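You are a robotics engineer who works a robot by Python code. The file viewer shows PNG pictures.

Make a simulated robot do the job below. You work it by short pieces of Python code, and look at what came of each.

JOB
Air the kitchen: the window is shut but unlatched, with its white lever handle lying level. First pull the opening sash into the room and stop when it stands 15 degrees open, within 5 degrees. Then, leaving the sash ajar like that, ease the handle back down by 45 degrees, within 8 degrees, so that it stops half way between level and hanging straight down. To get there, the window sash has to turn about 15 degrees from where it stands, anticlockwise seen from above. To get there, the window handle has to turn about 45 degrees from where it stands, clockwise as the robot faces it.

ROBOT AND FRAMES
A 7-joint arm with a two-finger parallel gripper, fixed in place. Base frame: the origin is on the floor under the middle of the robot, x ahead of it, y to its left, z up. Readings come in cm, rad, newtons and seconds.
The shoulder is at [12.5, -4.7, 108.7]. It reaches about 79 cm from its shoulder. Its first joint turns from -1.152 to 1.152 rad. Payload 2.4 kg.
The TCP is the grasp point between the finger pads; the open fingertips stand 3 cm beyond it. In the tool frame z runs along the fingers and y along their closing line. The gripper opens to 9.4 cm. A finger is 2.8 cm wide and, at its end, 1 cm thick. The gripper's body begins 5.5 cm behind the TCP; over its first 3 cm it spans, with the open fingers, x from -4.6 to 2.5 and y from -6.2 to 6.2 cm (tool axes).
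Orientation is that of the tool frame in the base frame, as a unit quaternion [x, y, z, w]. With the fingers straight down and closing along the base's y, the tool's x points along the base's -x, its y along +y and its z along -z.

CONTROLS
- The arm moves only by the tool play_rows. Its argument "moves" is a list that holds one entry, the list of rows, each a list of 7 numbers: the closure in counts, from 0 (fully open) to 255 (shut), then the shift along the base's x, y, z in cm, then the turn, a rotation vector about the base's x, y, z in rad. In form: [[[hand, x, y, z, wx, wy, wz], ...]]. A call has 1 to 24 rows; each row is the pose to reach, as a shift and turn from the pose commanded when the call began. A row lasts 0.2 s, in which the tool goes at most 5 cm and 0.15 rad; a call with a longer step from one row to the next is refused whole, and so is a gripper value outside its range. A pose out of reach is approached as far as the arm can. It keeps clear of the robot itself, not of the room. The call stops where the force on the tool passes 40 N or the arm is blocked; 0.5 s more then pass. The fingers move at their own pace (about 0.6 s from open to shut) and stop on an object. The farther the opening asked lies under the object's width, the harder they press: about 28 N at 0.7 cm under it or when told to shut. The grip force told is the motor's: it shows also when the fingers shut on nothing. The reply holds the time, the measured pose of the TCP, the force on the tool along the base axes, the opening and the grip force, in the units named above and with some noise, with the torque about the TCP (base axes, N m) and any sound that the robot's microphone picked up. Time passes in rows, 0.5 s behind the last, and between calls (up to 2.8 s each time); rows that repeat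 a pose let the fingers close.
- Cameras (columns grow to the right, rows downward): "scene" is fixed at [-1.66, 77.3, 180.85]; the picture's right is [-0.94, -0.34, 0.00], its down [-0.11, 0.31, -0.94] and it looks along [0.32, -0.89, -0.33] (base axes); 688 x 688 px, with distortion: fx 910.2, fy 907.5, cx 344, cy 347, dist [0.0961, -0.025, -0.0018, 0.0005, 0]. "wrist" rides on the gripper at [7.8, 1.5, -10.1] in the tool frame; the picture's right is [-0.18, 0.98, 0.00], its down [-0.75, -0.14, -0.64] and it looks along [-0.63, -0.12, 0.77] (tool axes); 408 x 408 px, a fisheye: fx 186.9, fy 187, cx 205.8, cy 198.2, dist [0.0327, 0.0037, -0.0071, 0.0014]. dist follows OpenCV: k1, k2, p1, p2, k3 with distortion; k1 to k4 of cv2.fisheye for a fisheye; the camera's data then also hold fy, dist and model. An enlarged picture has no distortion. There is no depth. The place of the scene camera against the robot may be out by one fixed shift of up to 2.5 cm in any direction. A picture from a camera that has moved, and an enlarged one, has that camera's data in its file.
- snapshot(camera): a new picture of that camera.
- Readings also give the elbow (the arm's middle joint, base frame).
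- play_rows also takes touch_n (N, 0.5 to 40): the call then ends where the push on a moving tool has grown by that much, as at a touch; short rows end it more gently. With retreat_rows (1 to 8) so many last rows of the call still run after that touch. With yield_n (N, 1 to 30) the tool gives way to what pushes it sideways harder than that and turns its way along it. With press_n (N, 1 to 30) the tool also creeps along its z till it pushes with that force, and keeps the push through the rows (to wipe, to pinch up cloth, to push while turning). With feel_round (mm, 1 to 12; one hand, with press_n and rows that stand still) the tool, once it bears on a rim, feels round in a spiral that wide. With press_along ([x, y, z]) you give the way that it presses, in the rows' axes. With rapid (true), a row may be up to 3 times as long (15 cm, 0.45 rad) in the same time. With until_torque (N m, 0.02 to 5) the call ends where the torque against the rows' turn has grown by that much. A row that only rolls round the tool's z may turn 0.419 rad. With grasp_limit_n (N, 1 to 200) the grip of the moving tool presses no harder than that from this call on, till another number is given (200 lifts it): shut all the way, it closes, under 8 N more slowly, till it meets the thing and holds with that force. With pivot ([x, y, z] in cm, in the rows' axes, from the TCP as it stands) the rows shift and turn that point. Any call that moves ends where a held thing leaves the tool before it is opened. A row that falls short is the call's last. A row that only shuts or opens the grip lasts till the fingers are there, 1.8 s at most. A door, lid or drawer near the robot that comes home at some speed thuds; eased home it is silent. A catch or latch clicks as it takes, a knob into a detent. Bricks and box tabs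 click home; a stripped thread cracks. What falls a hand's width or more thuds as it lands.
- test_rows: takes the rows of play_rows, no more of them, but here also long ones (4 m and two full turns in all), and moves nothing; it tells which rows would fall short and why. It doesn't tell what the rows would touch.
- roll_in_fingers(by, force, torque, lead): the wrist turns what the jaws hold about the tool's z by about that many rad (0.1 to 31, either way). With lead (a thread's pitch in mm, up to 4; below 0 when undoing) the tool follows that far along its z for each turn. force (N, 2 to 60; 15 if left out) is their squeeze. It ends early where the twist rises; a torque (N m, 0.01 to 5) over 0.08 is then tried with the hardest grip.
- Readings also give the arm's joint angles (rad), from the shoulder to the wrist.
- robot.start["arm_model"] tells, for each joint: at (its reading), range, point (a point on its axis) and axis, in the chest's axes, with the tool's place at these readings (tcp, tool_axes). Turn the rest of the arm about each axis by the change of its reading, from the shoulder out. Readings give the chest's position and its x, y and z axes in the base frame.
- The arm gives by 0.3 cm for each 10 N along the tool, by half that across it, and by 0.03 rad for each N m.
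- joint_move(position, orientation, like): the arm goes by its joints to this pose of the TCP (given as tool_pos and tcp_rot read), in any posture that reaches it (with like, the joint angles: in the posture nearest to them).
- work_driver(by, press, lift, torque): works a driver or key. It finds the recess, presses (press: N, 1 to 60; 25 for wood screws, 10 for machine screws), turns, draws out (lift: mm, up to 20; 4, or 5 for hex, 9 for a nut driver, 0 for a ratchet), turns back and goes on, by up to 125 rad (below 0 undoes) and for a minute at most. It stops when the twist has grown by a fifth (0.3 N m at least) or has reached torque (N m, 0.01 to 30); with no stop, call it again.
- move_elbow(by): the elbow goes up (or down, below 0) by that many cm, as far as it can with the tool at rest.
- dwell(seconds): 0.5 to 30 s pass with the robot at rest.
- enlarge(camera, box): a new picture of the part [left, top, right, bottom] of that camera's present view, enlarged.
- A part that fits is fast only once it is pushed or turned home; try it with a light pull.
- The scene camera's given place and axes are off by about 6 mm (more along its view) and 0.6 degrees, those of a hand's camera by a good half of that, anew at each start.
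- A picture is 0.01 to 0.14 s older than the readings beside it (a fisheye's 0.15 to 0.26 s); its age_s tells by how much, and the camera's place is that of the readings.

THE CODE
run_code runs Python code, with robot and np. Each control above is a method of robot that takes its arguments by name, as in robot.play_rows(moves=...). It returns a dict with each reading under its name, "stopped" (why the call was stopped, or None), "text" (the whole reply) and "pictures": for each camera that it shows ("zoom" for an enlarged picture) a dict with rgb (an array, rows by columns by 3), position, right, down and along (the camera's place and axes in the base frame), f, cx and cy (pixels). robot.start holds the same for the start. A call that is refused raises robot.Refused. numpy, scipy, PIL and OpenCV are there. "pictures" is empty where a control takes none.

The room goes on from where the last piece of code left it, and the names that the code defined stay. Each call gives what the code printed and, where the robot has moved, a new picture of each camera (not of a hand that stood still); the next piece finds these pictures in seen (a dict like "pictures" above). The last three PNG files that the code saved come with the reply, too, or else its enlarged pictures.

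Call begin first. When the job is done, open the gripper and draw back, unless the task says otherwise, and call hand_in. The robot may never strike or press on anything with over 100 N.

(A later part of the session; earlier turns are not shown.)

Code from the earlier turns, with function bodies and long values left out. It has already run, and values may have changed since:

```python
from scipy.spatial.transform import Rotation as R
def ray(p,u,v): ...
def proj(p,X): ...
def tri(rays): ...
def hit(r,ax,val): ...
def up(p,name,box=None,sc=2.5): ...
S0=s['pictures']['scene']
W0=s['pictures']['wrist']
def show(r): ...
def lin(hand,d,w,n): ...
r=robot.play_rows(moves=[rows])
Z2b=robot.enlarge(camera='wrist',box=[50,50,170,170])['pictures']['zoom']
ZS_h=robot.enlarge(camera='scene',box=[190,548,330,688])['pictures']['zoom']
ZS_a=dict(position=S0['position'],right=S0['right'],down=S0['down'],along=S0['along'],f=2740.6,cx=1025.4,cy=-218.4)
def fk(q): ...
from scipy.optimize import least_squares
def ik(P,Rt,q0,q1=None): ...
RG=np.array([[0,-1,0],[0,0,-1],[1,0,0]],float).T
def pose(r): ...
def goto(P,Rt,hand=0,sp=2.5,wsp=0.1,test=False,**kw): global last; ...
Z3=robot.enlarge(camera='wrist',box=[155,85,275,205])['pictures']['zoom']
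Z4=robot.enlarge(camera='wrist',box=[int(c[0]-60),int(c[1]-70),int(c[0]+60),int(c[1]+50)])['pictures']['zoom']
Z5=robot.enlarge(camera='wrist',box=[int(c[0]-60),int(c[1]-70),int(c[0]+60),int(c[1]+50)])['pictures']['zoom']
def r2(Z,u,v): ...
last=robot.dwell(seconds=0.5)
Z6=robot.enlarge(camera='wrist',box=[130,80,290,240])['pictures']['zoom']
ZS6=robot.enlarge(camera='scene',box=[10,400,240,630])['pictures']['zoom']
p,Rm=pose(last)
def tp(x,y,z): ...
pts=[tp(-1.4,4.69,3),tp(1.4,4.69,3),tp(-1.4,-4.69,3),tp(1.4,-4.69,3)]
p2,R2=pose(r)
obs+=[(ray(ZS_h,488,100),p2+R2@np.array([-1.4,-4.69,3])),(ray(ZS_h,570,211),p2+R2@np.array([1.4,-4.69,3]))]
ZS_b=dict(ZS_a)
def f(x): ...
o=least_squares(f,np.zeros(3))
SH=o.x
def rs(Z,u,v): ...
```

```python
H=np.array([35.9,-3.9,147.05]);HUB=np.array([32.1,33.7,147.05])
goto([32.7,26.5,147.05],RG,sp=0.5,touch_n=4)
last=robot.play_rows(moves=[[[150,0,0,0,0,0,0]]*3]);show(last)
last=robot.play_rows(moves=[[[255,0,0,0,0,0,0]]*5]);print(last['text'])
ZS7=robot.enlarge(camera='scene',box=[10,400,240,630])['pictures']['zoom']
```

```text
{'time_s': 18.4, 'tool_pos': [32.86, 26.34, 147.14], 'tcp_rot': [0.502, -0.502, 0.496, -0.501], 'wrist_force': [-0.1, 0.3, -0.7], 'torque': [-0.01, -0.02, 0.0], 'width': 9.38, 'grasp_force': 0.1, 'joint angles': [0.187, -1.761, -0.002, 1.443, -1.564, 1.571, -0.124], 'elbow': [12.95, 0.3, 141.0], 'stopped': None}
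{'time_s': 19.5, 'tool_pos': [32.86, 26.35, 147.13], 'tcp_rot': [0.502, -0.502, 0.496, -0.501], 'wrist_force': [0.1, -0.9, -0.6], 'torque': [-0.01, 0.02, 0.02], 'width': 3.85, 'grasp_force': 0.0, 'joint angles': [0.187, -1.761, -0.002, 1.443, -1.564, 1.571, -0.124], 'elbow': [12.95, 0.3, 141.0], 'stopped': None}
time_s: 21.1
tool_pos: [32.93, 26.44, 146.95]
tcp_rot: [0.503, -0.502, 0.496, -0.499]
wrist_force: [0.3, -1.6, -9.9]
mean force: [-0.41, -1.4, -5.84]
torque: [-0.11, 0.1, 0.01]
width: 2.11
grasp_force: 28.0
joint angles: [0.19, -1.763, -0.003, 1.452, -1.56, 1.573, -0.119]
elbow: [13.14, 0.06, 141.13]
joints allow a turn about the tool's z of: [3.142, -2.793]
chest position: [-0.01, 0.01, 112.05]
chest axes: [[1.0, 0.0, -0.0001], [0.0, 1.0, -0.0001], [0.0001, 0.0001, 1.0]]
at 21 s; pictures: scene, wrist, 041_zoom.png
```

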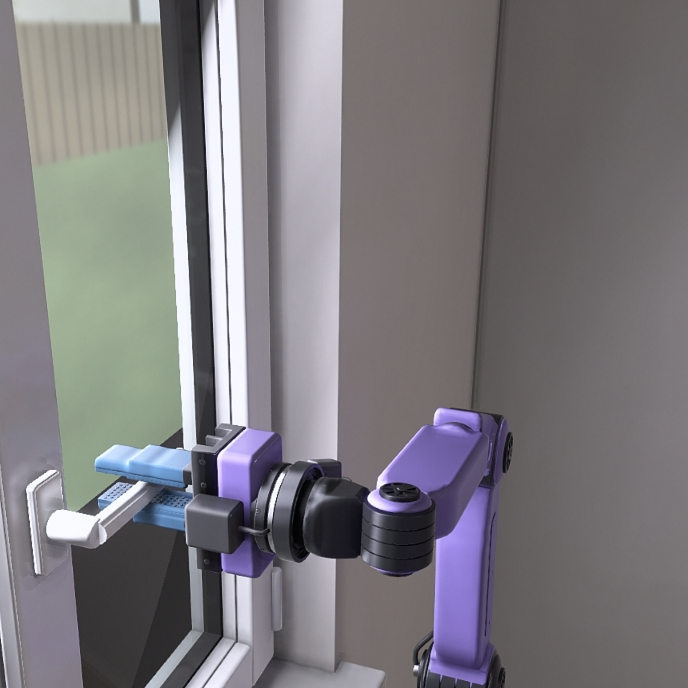

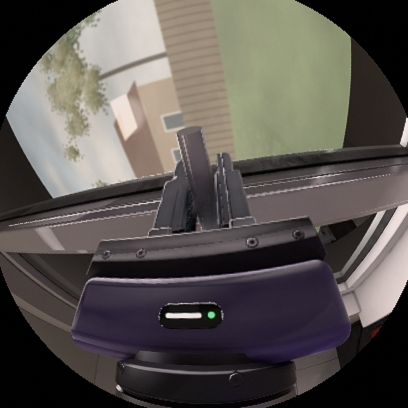

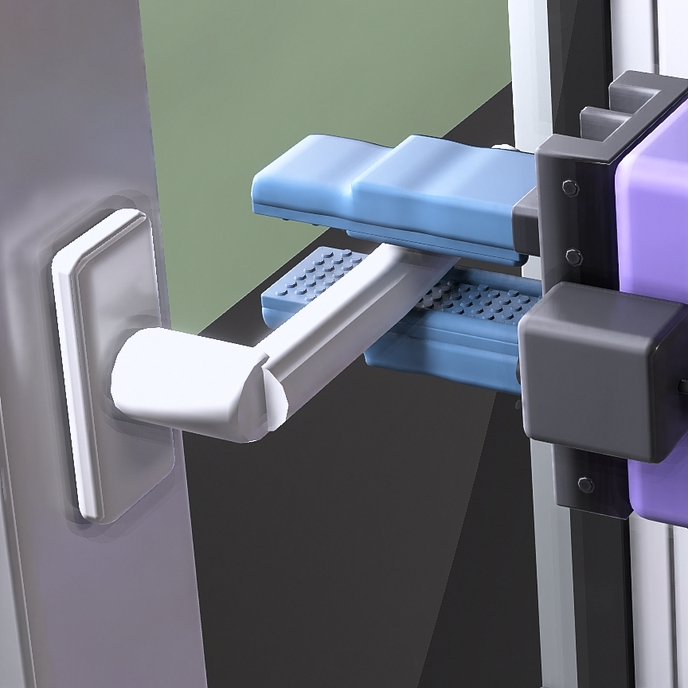

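```python
last=robot.play_rows(moves=[[[255,0,0,-0.15,0,0,0]]*4]);show(last);print(last.get('mean force'))
G0=pose(last)
def ang(p): 
    a=p[:2]-H[:2];b=G0[0][:2]-H[:2]
    return np.degrees(np.arctan2(b[0]*a[1]-b[1]*a[0],a@b))
def swing(deg,n,**kw):
    global last
    p,_=pose(last);pv=H-p;pv[2]=0
    rows=lin(255,[0,0,0],[0,0,np.radians(deg)],n)
    rows+=[rows[-1]]*2
    last=robot.play_rows(moves=[rows],pivot=list(map(float,pv)),**kw);show(last);print(last.get('mean force'),'angle',ang(pose(last)[0]))
    t=last['text'];print([l for l in t.split('\n') if 'sound' in l or 'heard' in l])
swing(3,8,touch_n=30)
```

```text
{'time_s': 22.0, 'tool_pos': [32.88, 26.43, 146.95], 'tcp_rot': [0.502, -0.502, 0.496, -0.5], 'wrist_force': [2.4, -2.4, -4.0], 'torque': [-0.17, 0.09, 0.03], 'width': 2.11, 'grasp_force': 27.8, 'joint angles': [0.19, -1.765, -0.003, 1.456, -1.562, 1.573, -0.117], 'elbow': [12.98, 0.22, 141.08], 'stopped': None}
[1.62, -2.1, -3.64]
{'time_s': 24.2, 'tool_pos': [31.33, 26.28, 146.89], 'tcp_rot': [-0.514, 0.487, -0.484, 0.514], 'wrist_force': [2.3, -2.3, -2.0], 'torque': [-0.19, -0.14, 0.14], 'width': 2.11, 'grasp_force': 28.0, 'joint angles': [0.182, -1.815, -0.049, 1.508, -1.569, 1.578, -0.11], 'elbow': [13.26, -1.23, 141.24], 'stopped': None}
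[1.91, -2.89, -1.82] angle 2.924309446744244
[]
at 24 s; pictures: scene, wrist
```

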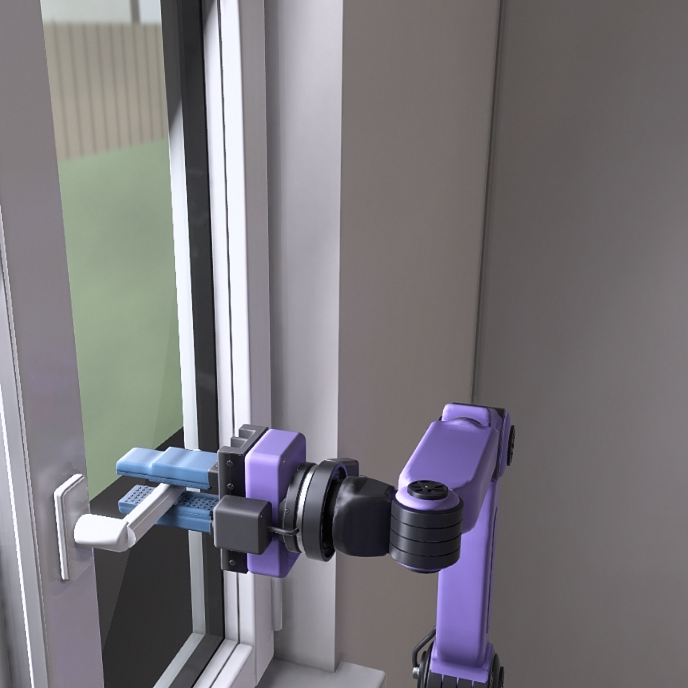

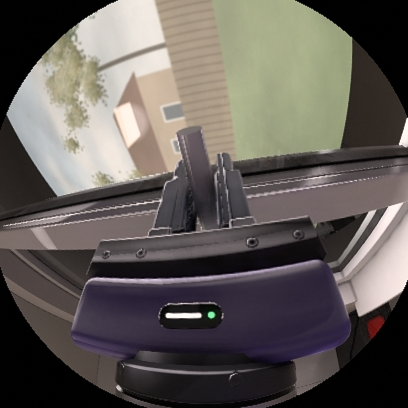

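```python
swing(6,10,touch_n=20)
if not last['stopped'] and np.linalg.norm(last['wrist_force'])<15:
    swing(15-ang(pose(last)[0]),10,touch_n=20)
ZS8=robot.enlarge(camera='scene',box=[120,410,350,640])['pictures']['zoom']
```

```text
{'time_s': 26.8, 'tool_pos': [27.94, 25.52, 146.79], 'tcp_rot': [-0.539, 0.458, -0.457, 0.539], 'wrist_force': [0.2, -2.2, 0.0], 'torque': [0.0, -0.08, 0.03], 'width': 2.11, 'grasp_force': 27.6, 'joint angles': [0.161, -1.923, -0.14, 1.6, -1.573, 1.602, -0.108], 'elbow': [13.38, -3.75, 141.25], 'stopped': None}
[1.15, -2.67, 0.14] angle 9.453425677305527
[]
{'time_s': 29.4, 'tool_pos': [25.39, 24.72, 146.75], 'tcp_rot': [-0.558, 0.434, -0.432, 0.559], 'wrist_force': [0.8, -3.6, -2.6], 'torque': [-0.18, -0.15, -0.01], 'width': 2.11, 'grasp_force': 28.0, 'joint angles': [0.073, -1.976, -0.239, 1.689, -1.581, 1.653, -0.119], 'elbow': [14.56, -5.14, 141.04], 'stopped': None}
[0.32, -3.61, -2.44] angle 14.478256229384188
[]
at 29 s; pictures: scene, wrist, 048_zoom.png
```

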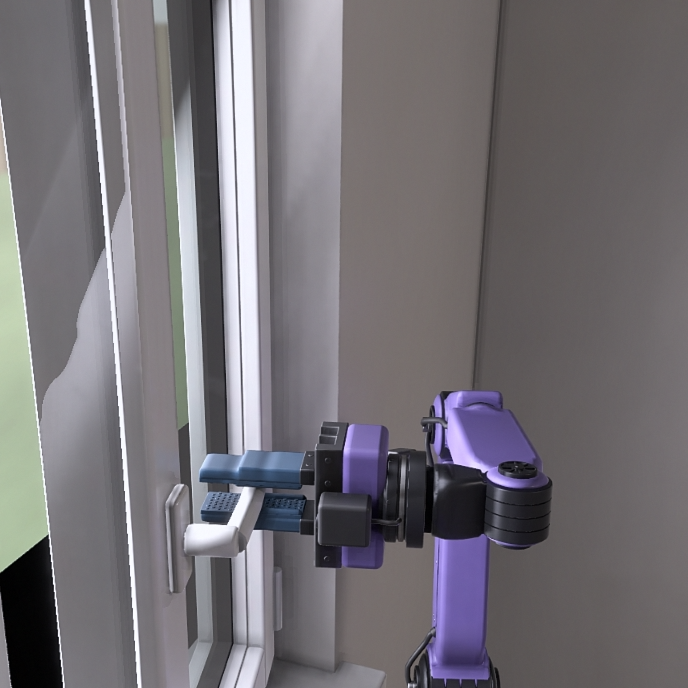

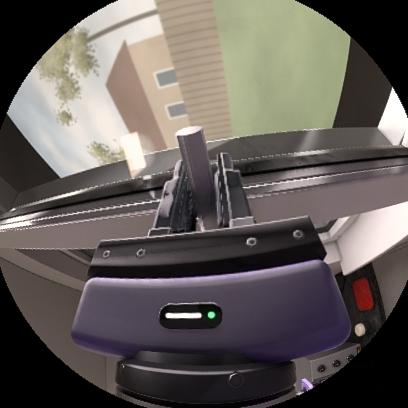

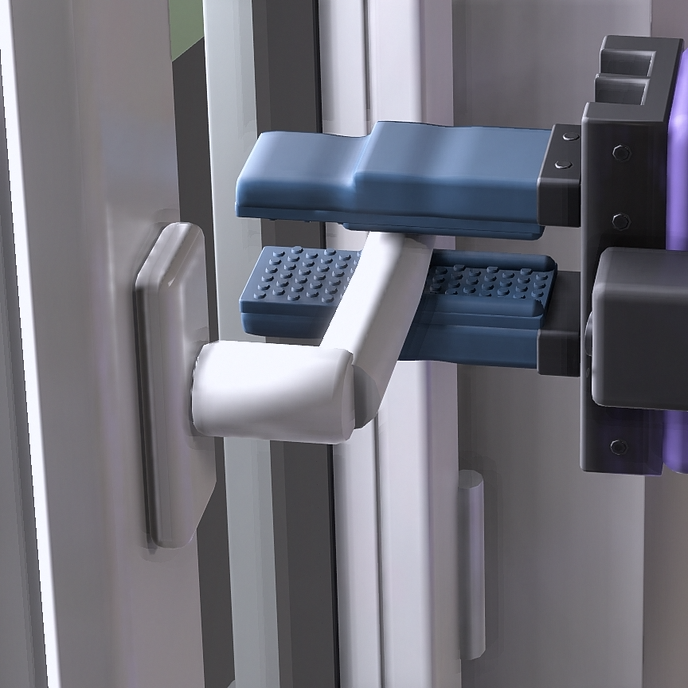

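```python
def angH(a,b):
    a=a[:2]-H[:2];b=b[:2]-H[:2];return np.degrees(np.arctan2(a[0]*b[1]-a[1]*b[0],a@b)),np.linalg.norm(a),np.linalg.norm(b)
a=hit(rs(ZS6,133,210),2,150.45);b=hit(rs(ZS8,186,224),2,150.45);print(a,b,angH(a,b))
a=hit(rs(ZS6,255,397),2,147);b=hit(rs(ZS8,347,397),2,147);print(a,b,angH(a,b))
last=robot.dwell(seconds=0.5)
G1=pose(last);A=ang(G1[0]);print(A)
Rz=R.from_rotvec([0,0,np.radians(A)]).as_matrix()
HUB1=H+Rz@(HUB-H);HUB1[2]=146.95;AX=Rz@np.array([1.,0,0]);print(HUB1,AX)
def hang(p):
    d=p-HUB1; return np.degrees(np.arctan2(-d[2],d@(Rz@np.array([0,-1.,0])))),np.linalg.norm(d-AX*(d@AX)),d@AX
print(hang(G1[0]))
def turn(deg,n,**kw):
    global last
    p,_=pose(last);pv=HUB1-p;pv=pv-AX*(pv@AX)
    rows=lin(255,[0,0,0],AX*np.radians(deg),n)
    rows+=[rows[-1]]*2
    last=robot.play_rows(moves=[rows],pivot=list(map(float,pv)),**kw);show(last)
    p,Rm=pose(last)
    print(last.get('mean force'),'handle',hang(p),'roll',np.degrees(R.from_matrix(Rm@G1[1].T).as_rotvec()@AX))
    print([l for l in last['text'].split('\n') if 'sound' in l or 'heard' in l])
turn(12,8,touch_n=25)
```

```text
[ 35.707  32.674 150.45 ] [ 26.405  31.624 150.45 ] (np.float64(14.66306884604121), np.float64(36.574990776495966), np.float64(36.77138561596773))
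[ 31.909  33.95  147.   ] [ 22.429  31.91  147.   ] (np.float64(14.597126702838448), np.float64(38.05959872369888), np.float64(38.25976914906385))
14.478256229384188
[ 22.82   31.556 146.95 ] [0.968 0.25  0.   ]
(np.float64(1.5777222767592114), np.float64(7.2640187451404055), np.float64(0.7791302366433244))
{'time_s': 31.7, 'tool_pos': [25.11, 24.81, 146.77], 'tcp_rot': [-0.54, 0.454, -0.407, 0.581], 'wrist_force': [0.1, -1.2, -0.3], 'torque': [-0.46, -0.25, -0.03], 'width': 2.3, 'grasp_force': 27.9, 'joint angles': [0.065, -1.977, -0.248, 1.703, -1.587, 1.653, -0.03], 'elbow': [14.91, -5.14, 141.04], 'stopped': "stopped in row 6: the force on the tool changed by as much as was asked; the commanded pose now lies on the row's line, as far along as the tool got"}
None handle (np.float64(1.4514161926591196), np.float64(7.106399573726317), np.float64(0.5305234430786707)) roll 4.866649369183653
[]
at 32 s; pictures: scene, wrist
```

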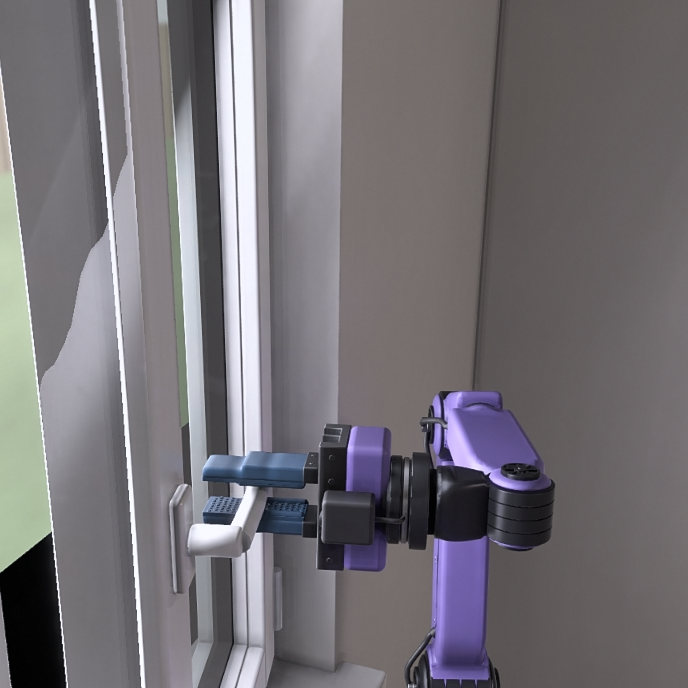

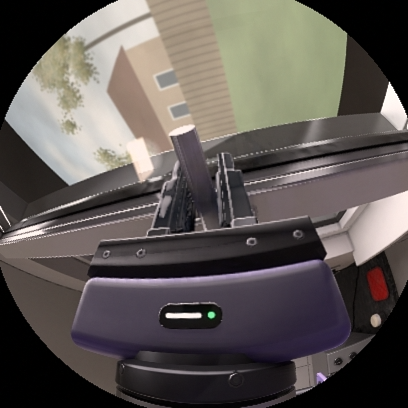

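```python
print(last['text'])
last=robot.play_rows(moves=[[[140,0,0,0,0,0,0]]*4]);show(last)
A=ang(pose(last)[0]+ (G1[0]-pose(last)[0])@(Rz@np.array([0,1.,0]))*(Rz@np.array([0,1.,0])));print(A)
Rz=R.from_rotvec([0,0,np.radians(A)]).as_matrix()
HUB1=H+Rz@(HUB-H);HUB1[2]=146.9;AX=Rz@np.array([1.,0,0]);LV=Rz@np.array([0,-1.,0])
Pn=HUB1+LV*10.0+AX*0.9;Pn[2]=146.8
goto(Pn,Rz@RG,hand=140,sp=0.7,wsp=0.03,touch_n=5)
last=robot.dwell(seconds=0.5)
Z9=robot.enlarge(camera='wrist',box=[130,100,290,260])['pictures']['zoom']
ZS9=robot.enlarge(camera='scene',box=[120,410,350,640])['pictures']['zoom']
```

```text
time_s: 31.7
tool_pos: [25.11, 24.81, 146.77]
tcp_rot: [-0.54, 0.454, -0.407, 0.581]
wrist_force: [0.1, -1.2, -0.3]
torque: [-0.46, -0.25, -0.03]
width: 2.3
grasp_force: 27.9
joint angles: [0.065, -1.977, -0.248, 1.703, -1.587, 1.653, -0.03]
elbow: [14.91, -5.14, 141.04]
joints allow a turn about the tool's z of: [2.967, -2.967]
chest position: [-0.02, -0.0, 112.05]
chest axes: [[1.0, 0.0, 0.0], [0.0, 1.0, 0.0], [0.0, 0.0, 1.0]]
stopped in row 6: the force on the tool changed by as much as was asked; the commanded pose now lies on the row's line, as far along as the tool got
{'time_s': 33.3, 'tool_pos': [25.11, 24.81, 146.78], 'tcp_rot': [-0.536, 0.46, -0.402, 0.583], 'wrist_force': [-0.3, 0.7, -0.2], 'torque': [0.03, -0.03, 0.01], 'width': 4.26, 'grasp_force': 0.1, 'joint angles': [0.063, -1.977, -0.248, 1.702, -1.585, 1.653, -0.014], 'elbow': [14.91, -5.14, 141.04], 'stopped': None}
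14.942764358013797
{'time_s': 34.9, 'tool_pos': [26.2, 21.86, 146.8], 'tcp_rot': [0.561, -0.432, 0.429, -0.561], 'wrist_force': [-0.3, -0.7, -0.5], 'torque': [0.0, 0.02, 0.01], 'width': 4.26, 'grasp_force': 0.0, 'joint angles': [0.098, -2.007, -0.335, 1.763, -1.58, 1.646, -0.141], 'elbow': [15.42, -7.83, 140.21], 'stopped': None}
at 35 s; pictures: scene, wrist, 057_zoom.png, 058_zoom.png
```

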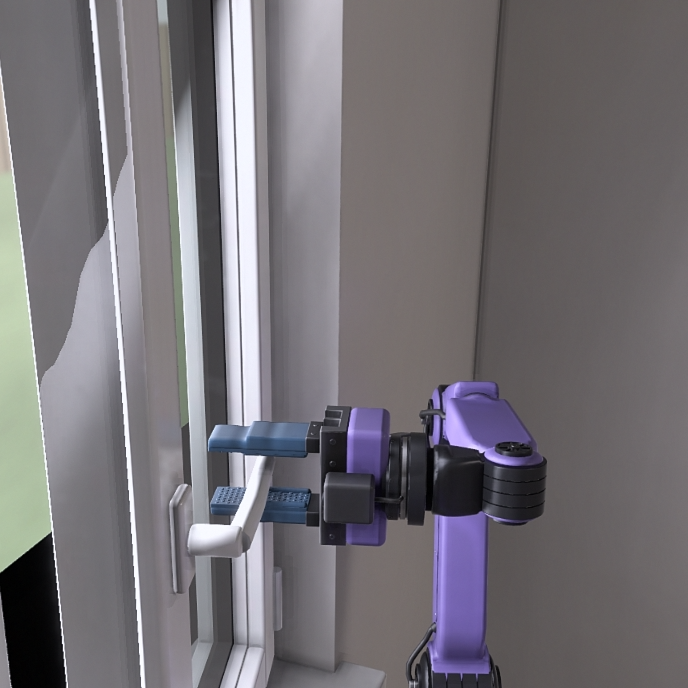

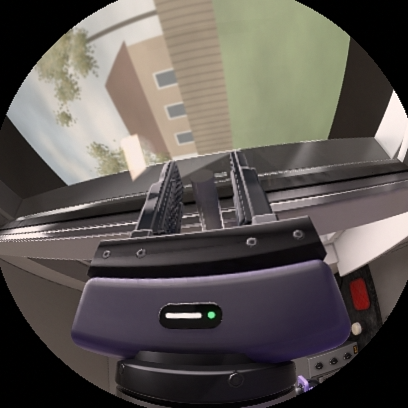

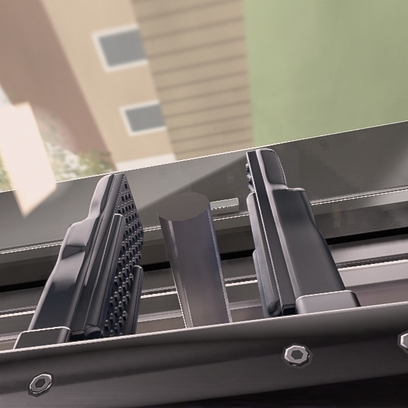

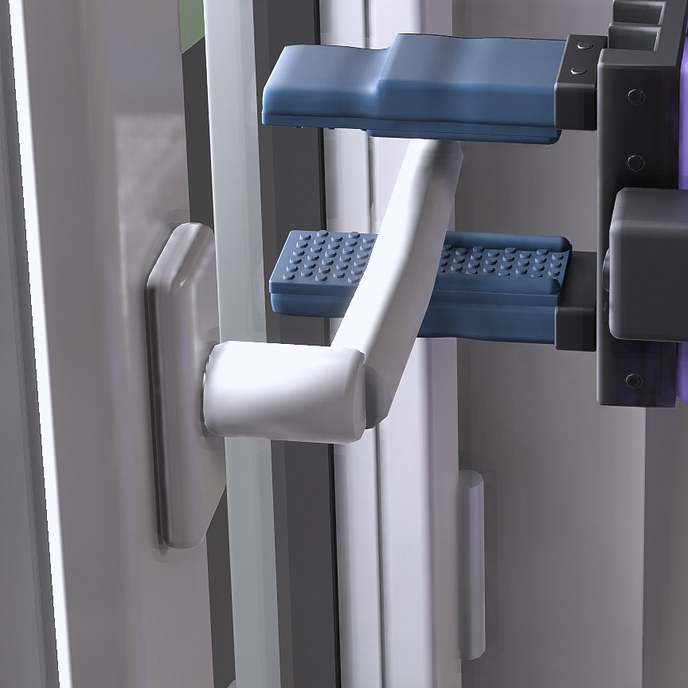

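```python
last=robot.play_rows(moves=[[[255,0,0,0,0,0,0]]*5]);show(last)
G1=pose(last);print(hang(G1[0]))
def step(deg,n=2,hold=3,**kw):
    global last
    p,_=pose(last);pv=HUB1-p;pv=pv-AX*(pv@AX)
    rows=lin(255,[0,0,0],AX*np.radians(deg),n)
    rows+=[rows[-1]]*hold
    last=robot.play_rows(moves=[rows],pivot=list(map(float,pv)),**kw)
    p,Rm=pose(last);F=np.array(last['wrist_force']);T=np.array(last['torque'])
    Ts=(np.cross((p-HUB1)/100,F)+T)@AX
    print('F',F,'T',T,'Tspindle %.2f'%Ts,'pos',np.array(hang(p)),'roll %.1f'%np.degrees(R.from_matrix(Rm@G1[1].T).as_rotvec()@AX),'w',last['width'],last['stopped'],[l for l in last['text'].split('\n') if 'sound' in l or 'heard' in l or 'click' in l])
    return F
for i in range(6):
    F=step(1.5)
    if np.linalg.norm(F)>24 or last['stopped']:break
```

```text
{'time_s': 37.3, 'tool_pos': [26.09, 21.91, 146.62], 'tcp_rot': [-0.561, 0.433, -0.428, 0.561], 'wrist_force': [-0.3, -0.4, 0.0], 'torque': [0.07, 0.08, -0.05], 'width': 2.12, 'grasp_force': 28.4, 'joint angles': [0.098, -2.007, -0.335, 1.765, -1.578, 1.648, -0.136], 'elbow': [15.42, -7.83, 140.21], 'stopped': None}
(np.float64(1.5827837578128945), np.float64(10.137113691329668), np.float64(0.9769478692202318))
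F [ 1.1 -3.   1.8] T [-0.39 -0.12  0.04] Tspindle -0.60 pos [ 1.526 10.137  0.977] roll 0.5 w 2.12 None []
F [ 0.7 -1.5  9.7] T [-0.76 -0.11  0.02] Tspindle -1.75 pos [ 1.584 10.127  0.98 ] roll 1.2 w 2.15 None []
F [ 0.7  2.3 19.7] T [-0.84 -0.09 -0.08] Tspindle -2.82 pos [ 1.644 10.106  0.975] roll 2.7 w 2.15 None []
F [ 0.5  1.6 19.9] T [-0.83 -0.13 -0.14] Tspindle -2.84 pos [ 2.439 10.102  0.905] roll 4.4 w 2.15 None []
F [ 2.8  2.2 19.6] T [-0.78  0.11  0.2 ] Tspindle -2.71 pos [ 4.215 10.204  0.945] roll 6.0 w 2.16 None []
F [-0.9 -0.9 21.2] T [-0.67  0.01 -0.02] Tspindle -2.79 pos [ 5.258 10.148  0.912] roll 8.1 w 2.16 None []
at 44 s; pictures: scene, wrist
```

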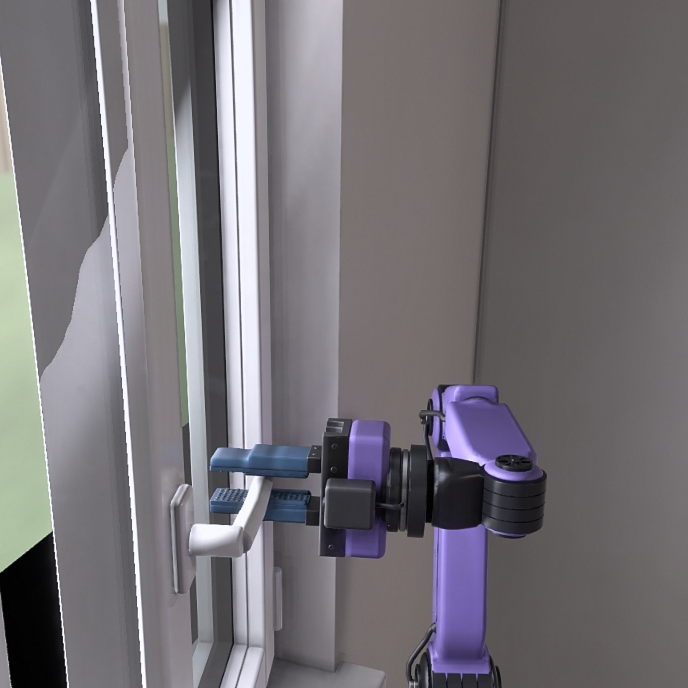

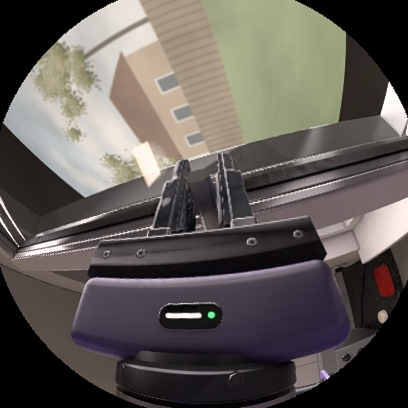

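```python
for i in range(5):
    F=step(5,n=5,hold=2)
    if np.linalg.norm(F)>30 or last['stopped']:break
ZS10=robot.enlarge(camera='scene',box=[120,430,350,660])['pictures']['zoom']
```

```text
F [-1.8 -1.6 21.2] T [-0.62  0.01 -0.05] Tspindle -2.71 pos [11.11  10.068  1.034] roll 12.9 w 2.21 None []
F [-0.1 -0.5 23.3] T [-0.76 -0.03 -0.11] Tspindle -3.02 pos [14.881 10.085  0.925] roll 17.6 w 2.21 None []
F [ 0.8 -1.2 21.8] T [-0.74 -0.02 -0.05] Tspindle -2.84 pos [20.325 10.134  1.021] roll 22.8 w 2.21 None []
F [ 1.1 -0.2 22.9] T [-0.72 -0.08 -0.07] Tspindle -2.84 pos [24.263 10.075  0.992] roll 27.8 w 2.21 None []
F [ 1.7 -3.4 21.8] T [-0.73 -0.02  0.05] Tspindle -2.81 pos [29.176 10.093  1.029] roll 32.8 w 2.21 None []
at 51 s; pictures: scene, wrist, 073_zoom.png
```

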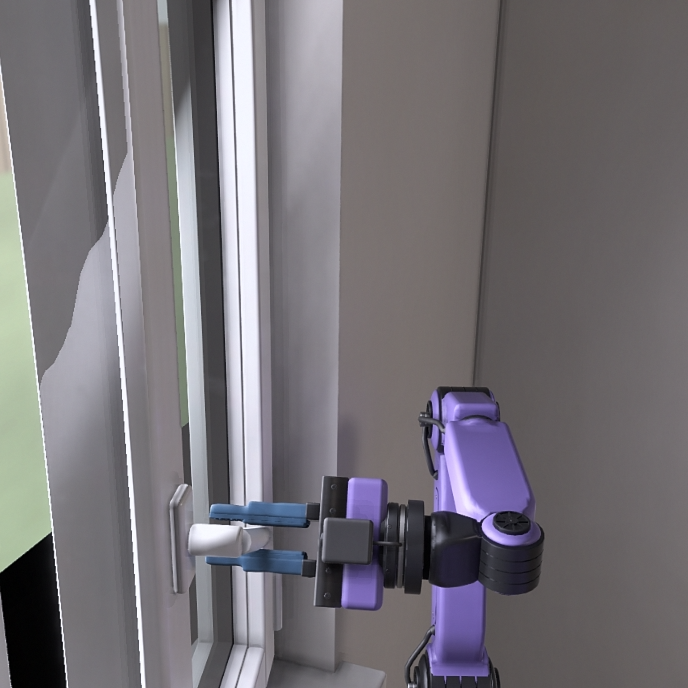

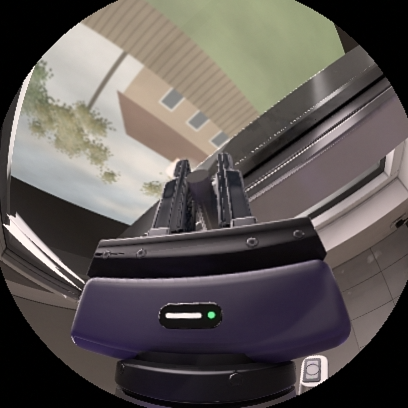

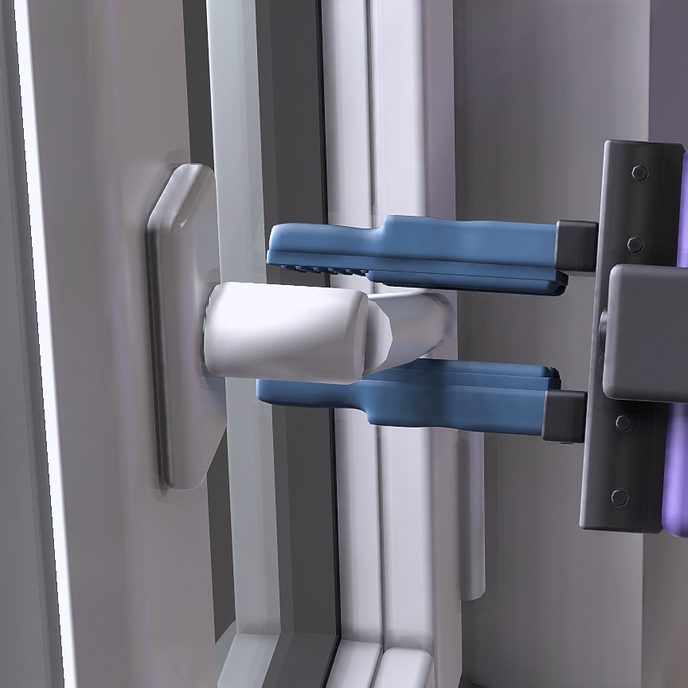

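```python
for i in range(3):
    F=step(5,n=5,hold=2)
    if np.linalg.norm(F)>30 or last['stopped']:break
rem=46.0-hang(pose(last)[0])[0];print(rem)
if 0.5<rem<5 and not last['stopped']: step(rem,n=3,hold=3)
step(-3,n=4,hold=3)
```

```text
F [ 1.2 -2.3 23.2] T [-0.75 -0.05  0.  ] Tspindle -2.82 pos [34.551 10.138  0.966] roll 37.8 w 2.21 None []
F [ 1.9 -3.3 23.3] T [-0.74 -0.03  0.05] Tspindle -2.77 pos [39.434 10.076  1.087] roll 42.7 w 2.22 None []
F [ 1.8 -3.9 23.1] T [-0.85 -0.04  0.08] Tspindle -2.84 pos [44.03  10.258  0.844] roll 47.3 w 2.22 None []
1.9699462994656685
F [-0.2 -3.5 26.9] T [-0.78 -0.02 -0.04] Tspindle -2.90 pos [46.68  10.254  0.924] roll 49.9 w 2.28 None []
F [-1.4  5.2 16.7] T [-0.57  0.   -0.14] Tspindle -1.33 pos [46.69  10.293  0.865] roll 47.2 w 2.15 None []
at 59 s; pictures: scene, wrist
```

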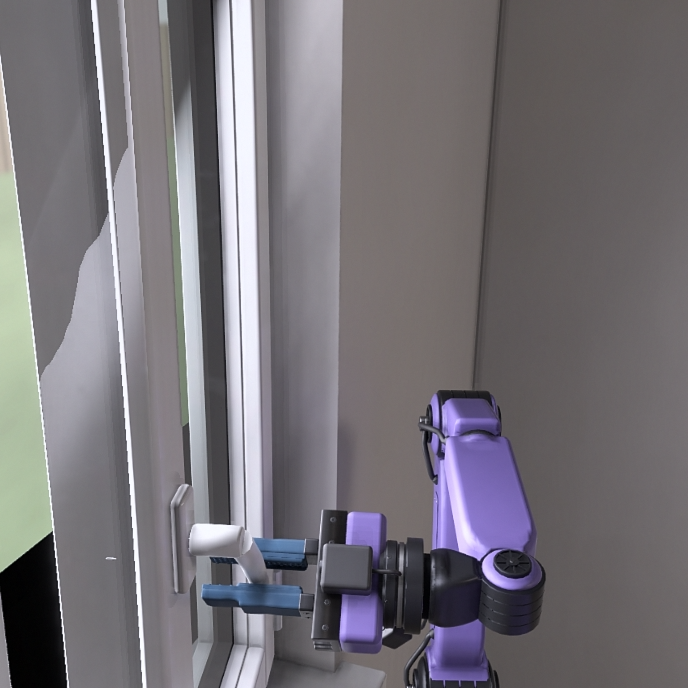

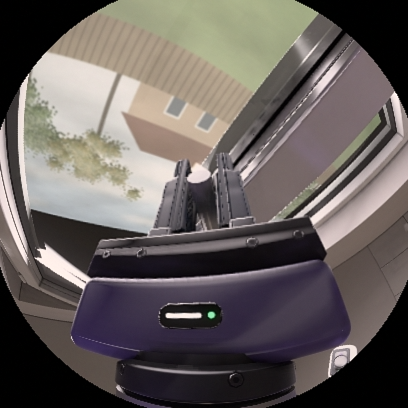

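```python
step(-2,n=3,hold=3)
last=robot.play_rows(moves=[[[200,0,0,0,0,0,0],[180,0,0,0,0,0,0],[160,0,0,0,0,0,0],[140,0,0,0,0,0,0],[120,0,0,0,0,0,0],[120,0,0,0,0,0,0],[120,0,0,0,0,0,0]]]);show(last)
if np.linalg.norm(last['wrist_force'])<3:
    p,Rm=pose(last)
    goto(p-AX*8,Rm,hand=120,sp=0.8,touch_n=4)
```

```text
F [-1.5  9.4  5.7] T [0.03 0.14 0.  ] Tspindle 0.35 pos [45.521 10.259  0.956] roll 46.0 w 2.09 None []
{'time_s': 63.2, 'tool_pos': [25.38, 24.77, 139.49], 'tcp_rot': [-0.347, 0.617, -0.178, 0.683], 'wrist_force': [-0.2, 0.3, -0.9], 'torque': [0.02, 0.01, -0.01], 'width': 5.03, 'grasp_force': 0.1, 'joint angles': [0.033, -1.95, -0.281, 1.995, -1.555, 1.656, 0.946], 'elbow': [15.37, -5.63, 140.54], 'stopped': None}
{'time_s': 67.0, 'tool_pos': [17.8, 22.59, 139.29], 'tcp_rot': [-0.348, 0.616, -0.177, 0.684], 'wrist_force': [-0.8, -0.3, 0.0], 'torque': [-0.02, -0.02, 0.01], 'width': 5.03, 'grasp_force': 0.1, 'joint angles': [-0.023, -2.257, -0.243, 1.967, -1.496, 2.014, 0.977], 'elbow': [16.32, -2.96, 140.79], 'stopped': None}
at 67 s; pictures: scene, wrist
```

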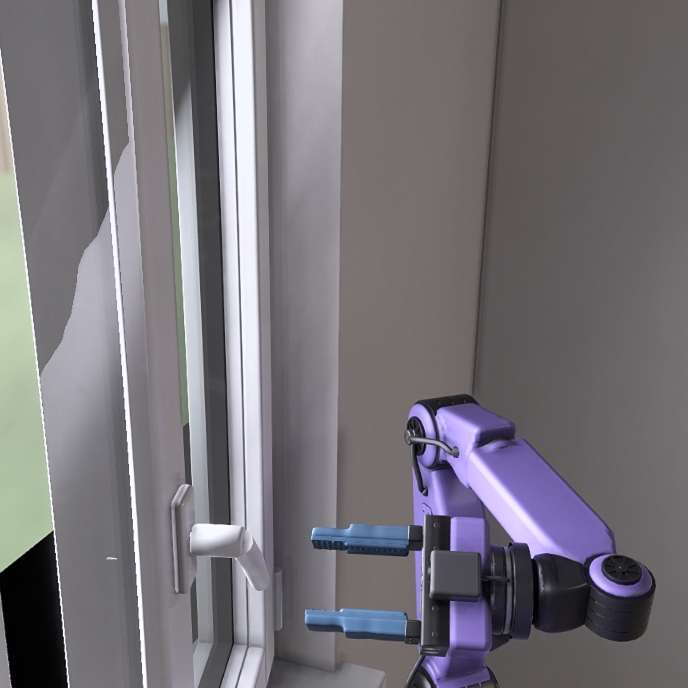

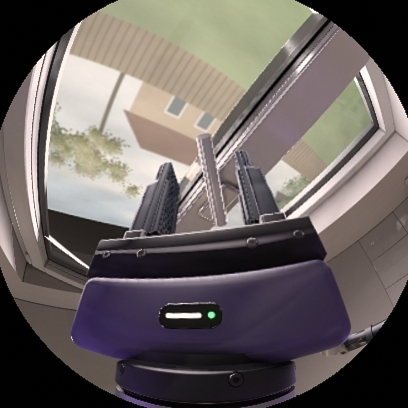

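```python
last=robot.play_rows(moves=[[[0,0,0,0,0,0,0]]*4])
last=robot.dwell(seconds=5);show(last)
Z11=robot.enlarge(camera='wrist',box=[150,120,270,240])['pictures']['zoom']
up(Z11,'z11.png',sc=2)
ZS11=robot.enlarge(camera='scene',box=[120,410,350,640])['pictures']['zoom']
up(ZS11,'zs11.png',sc=1)
```

```text
{'time_s': 73.6, 'tool_pos': [17.8, 22.59, 139.29], 'tcp_rot': [-0.348, 0.616, -0.177, 0.684], 'wrist_force': [-0.7, -1.0, 0.5], 'torque': [0.0, -0.02, 0.0], 'width': 9.4, 'grasp_force': 0.0, 'joint angles': [-0.023, -2.257, -0.243, 1.967, -1.496, 2.014, 0.977], 'elbow': [16.32, -2.96, 140.79], 'stopped': None}
at 74 s; pictures: scene, wrist, z11.png, zs11.png
```

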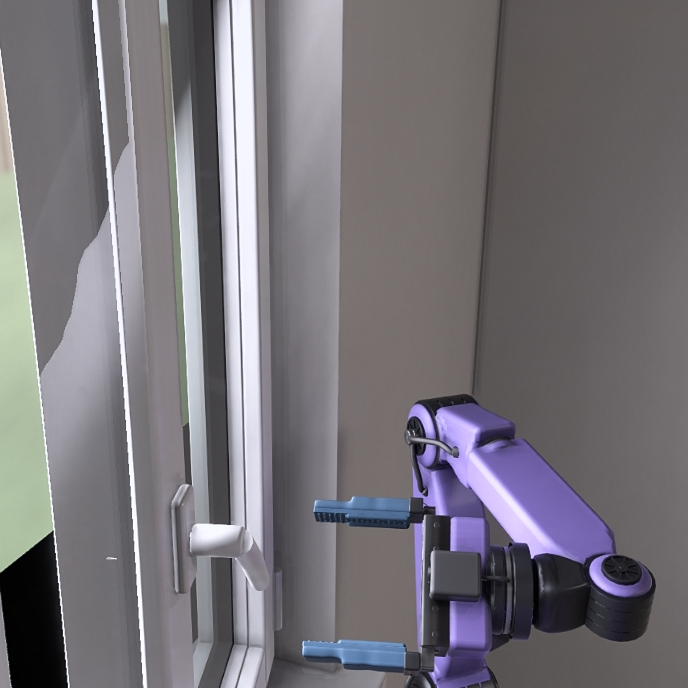

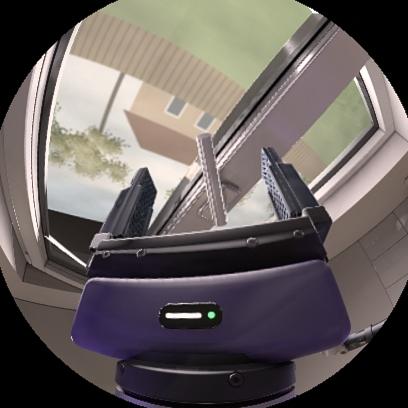

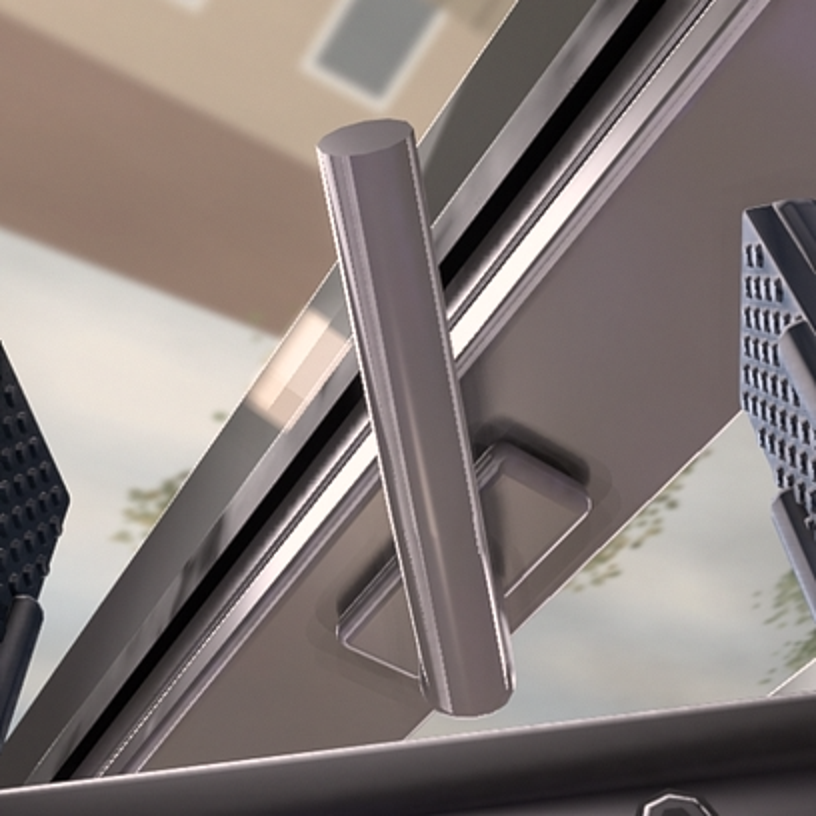

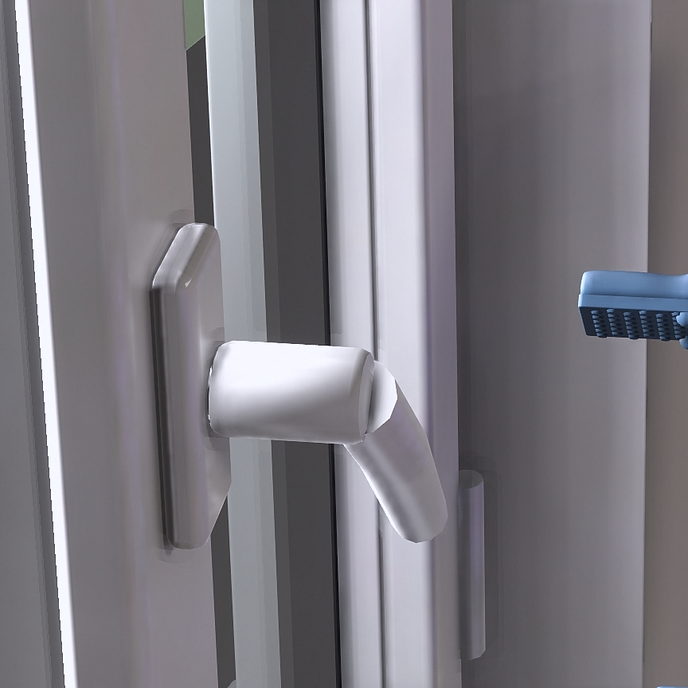

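```python
a=hit(rs(ZS6,133,210),2,150.45);b=hit(rs(ZS11,203,224),2,150.45);print('sash',angH(a,b))
def hp(r,P,n):
    o,d=r;return o+d*((P-o)@n)/(d@n)
t=hp(r2(Z11,366,137),HUB1+AX*0.7,AX);h=hp(r2(Z11,467,690),HUB1,AX)
d=t-h;print(t,h,'lever',np.degrees(np.arctan2(-d[2],d@LV)))
t2,e=tri([r2(Z11,366,137),rs(ZS11,420,515)]);print(t2,e,hang(t2))
```

```text
sash (np.float64(15.253986554544499), np.float64(36.574990776495966), np.float64(36.741460532690965))
[ 25.348  23.618 138.563] [ 22.567  31.323 147.206] lever 46.640163865149596
[ 24.795  23.443 138.234] [0.166 0.166] (np.float64(46.16996105327633), np.float64(12.012135332585993), np.float64(0.12126324995927451))
at 74 s; pictures: none, as the robot has not moved
```

Request:
hand_in()

```text
Handed in.
```

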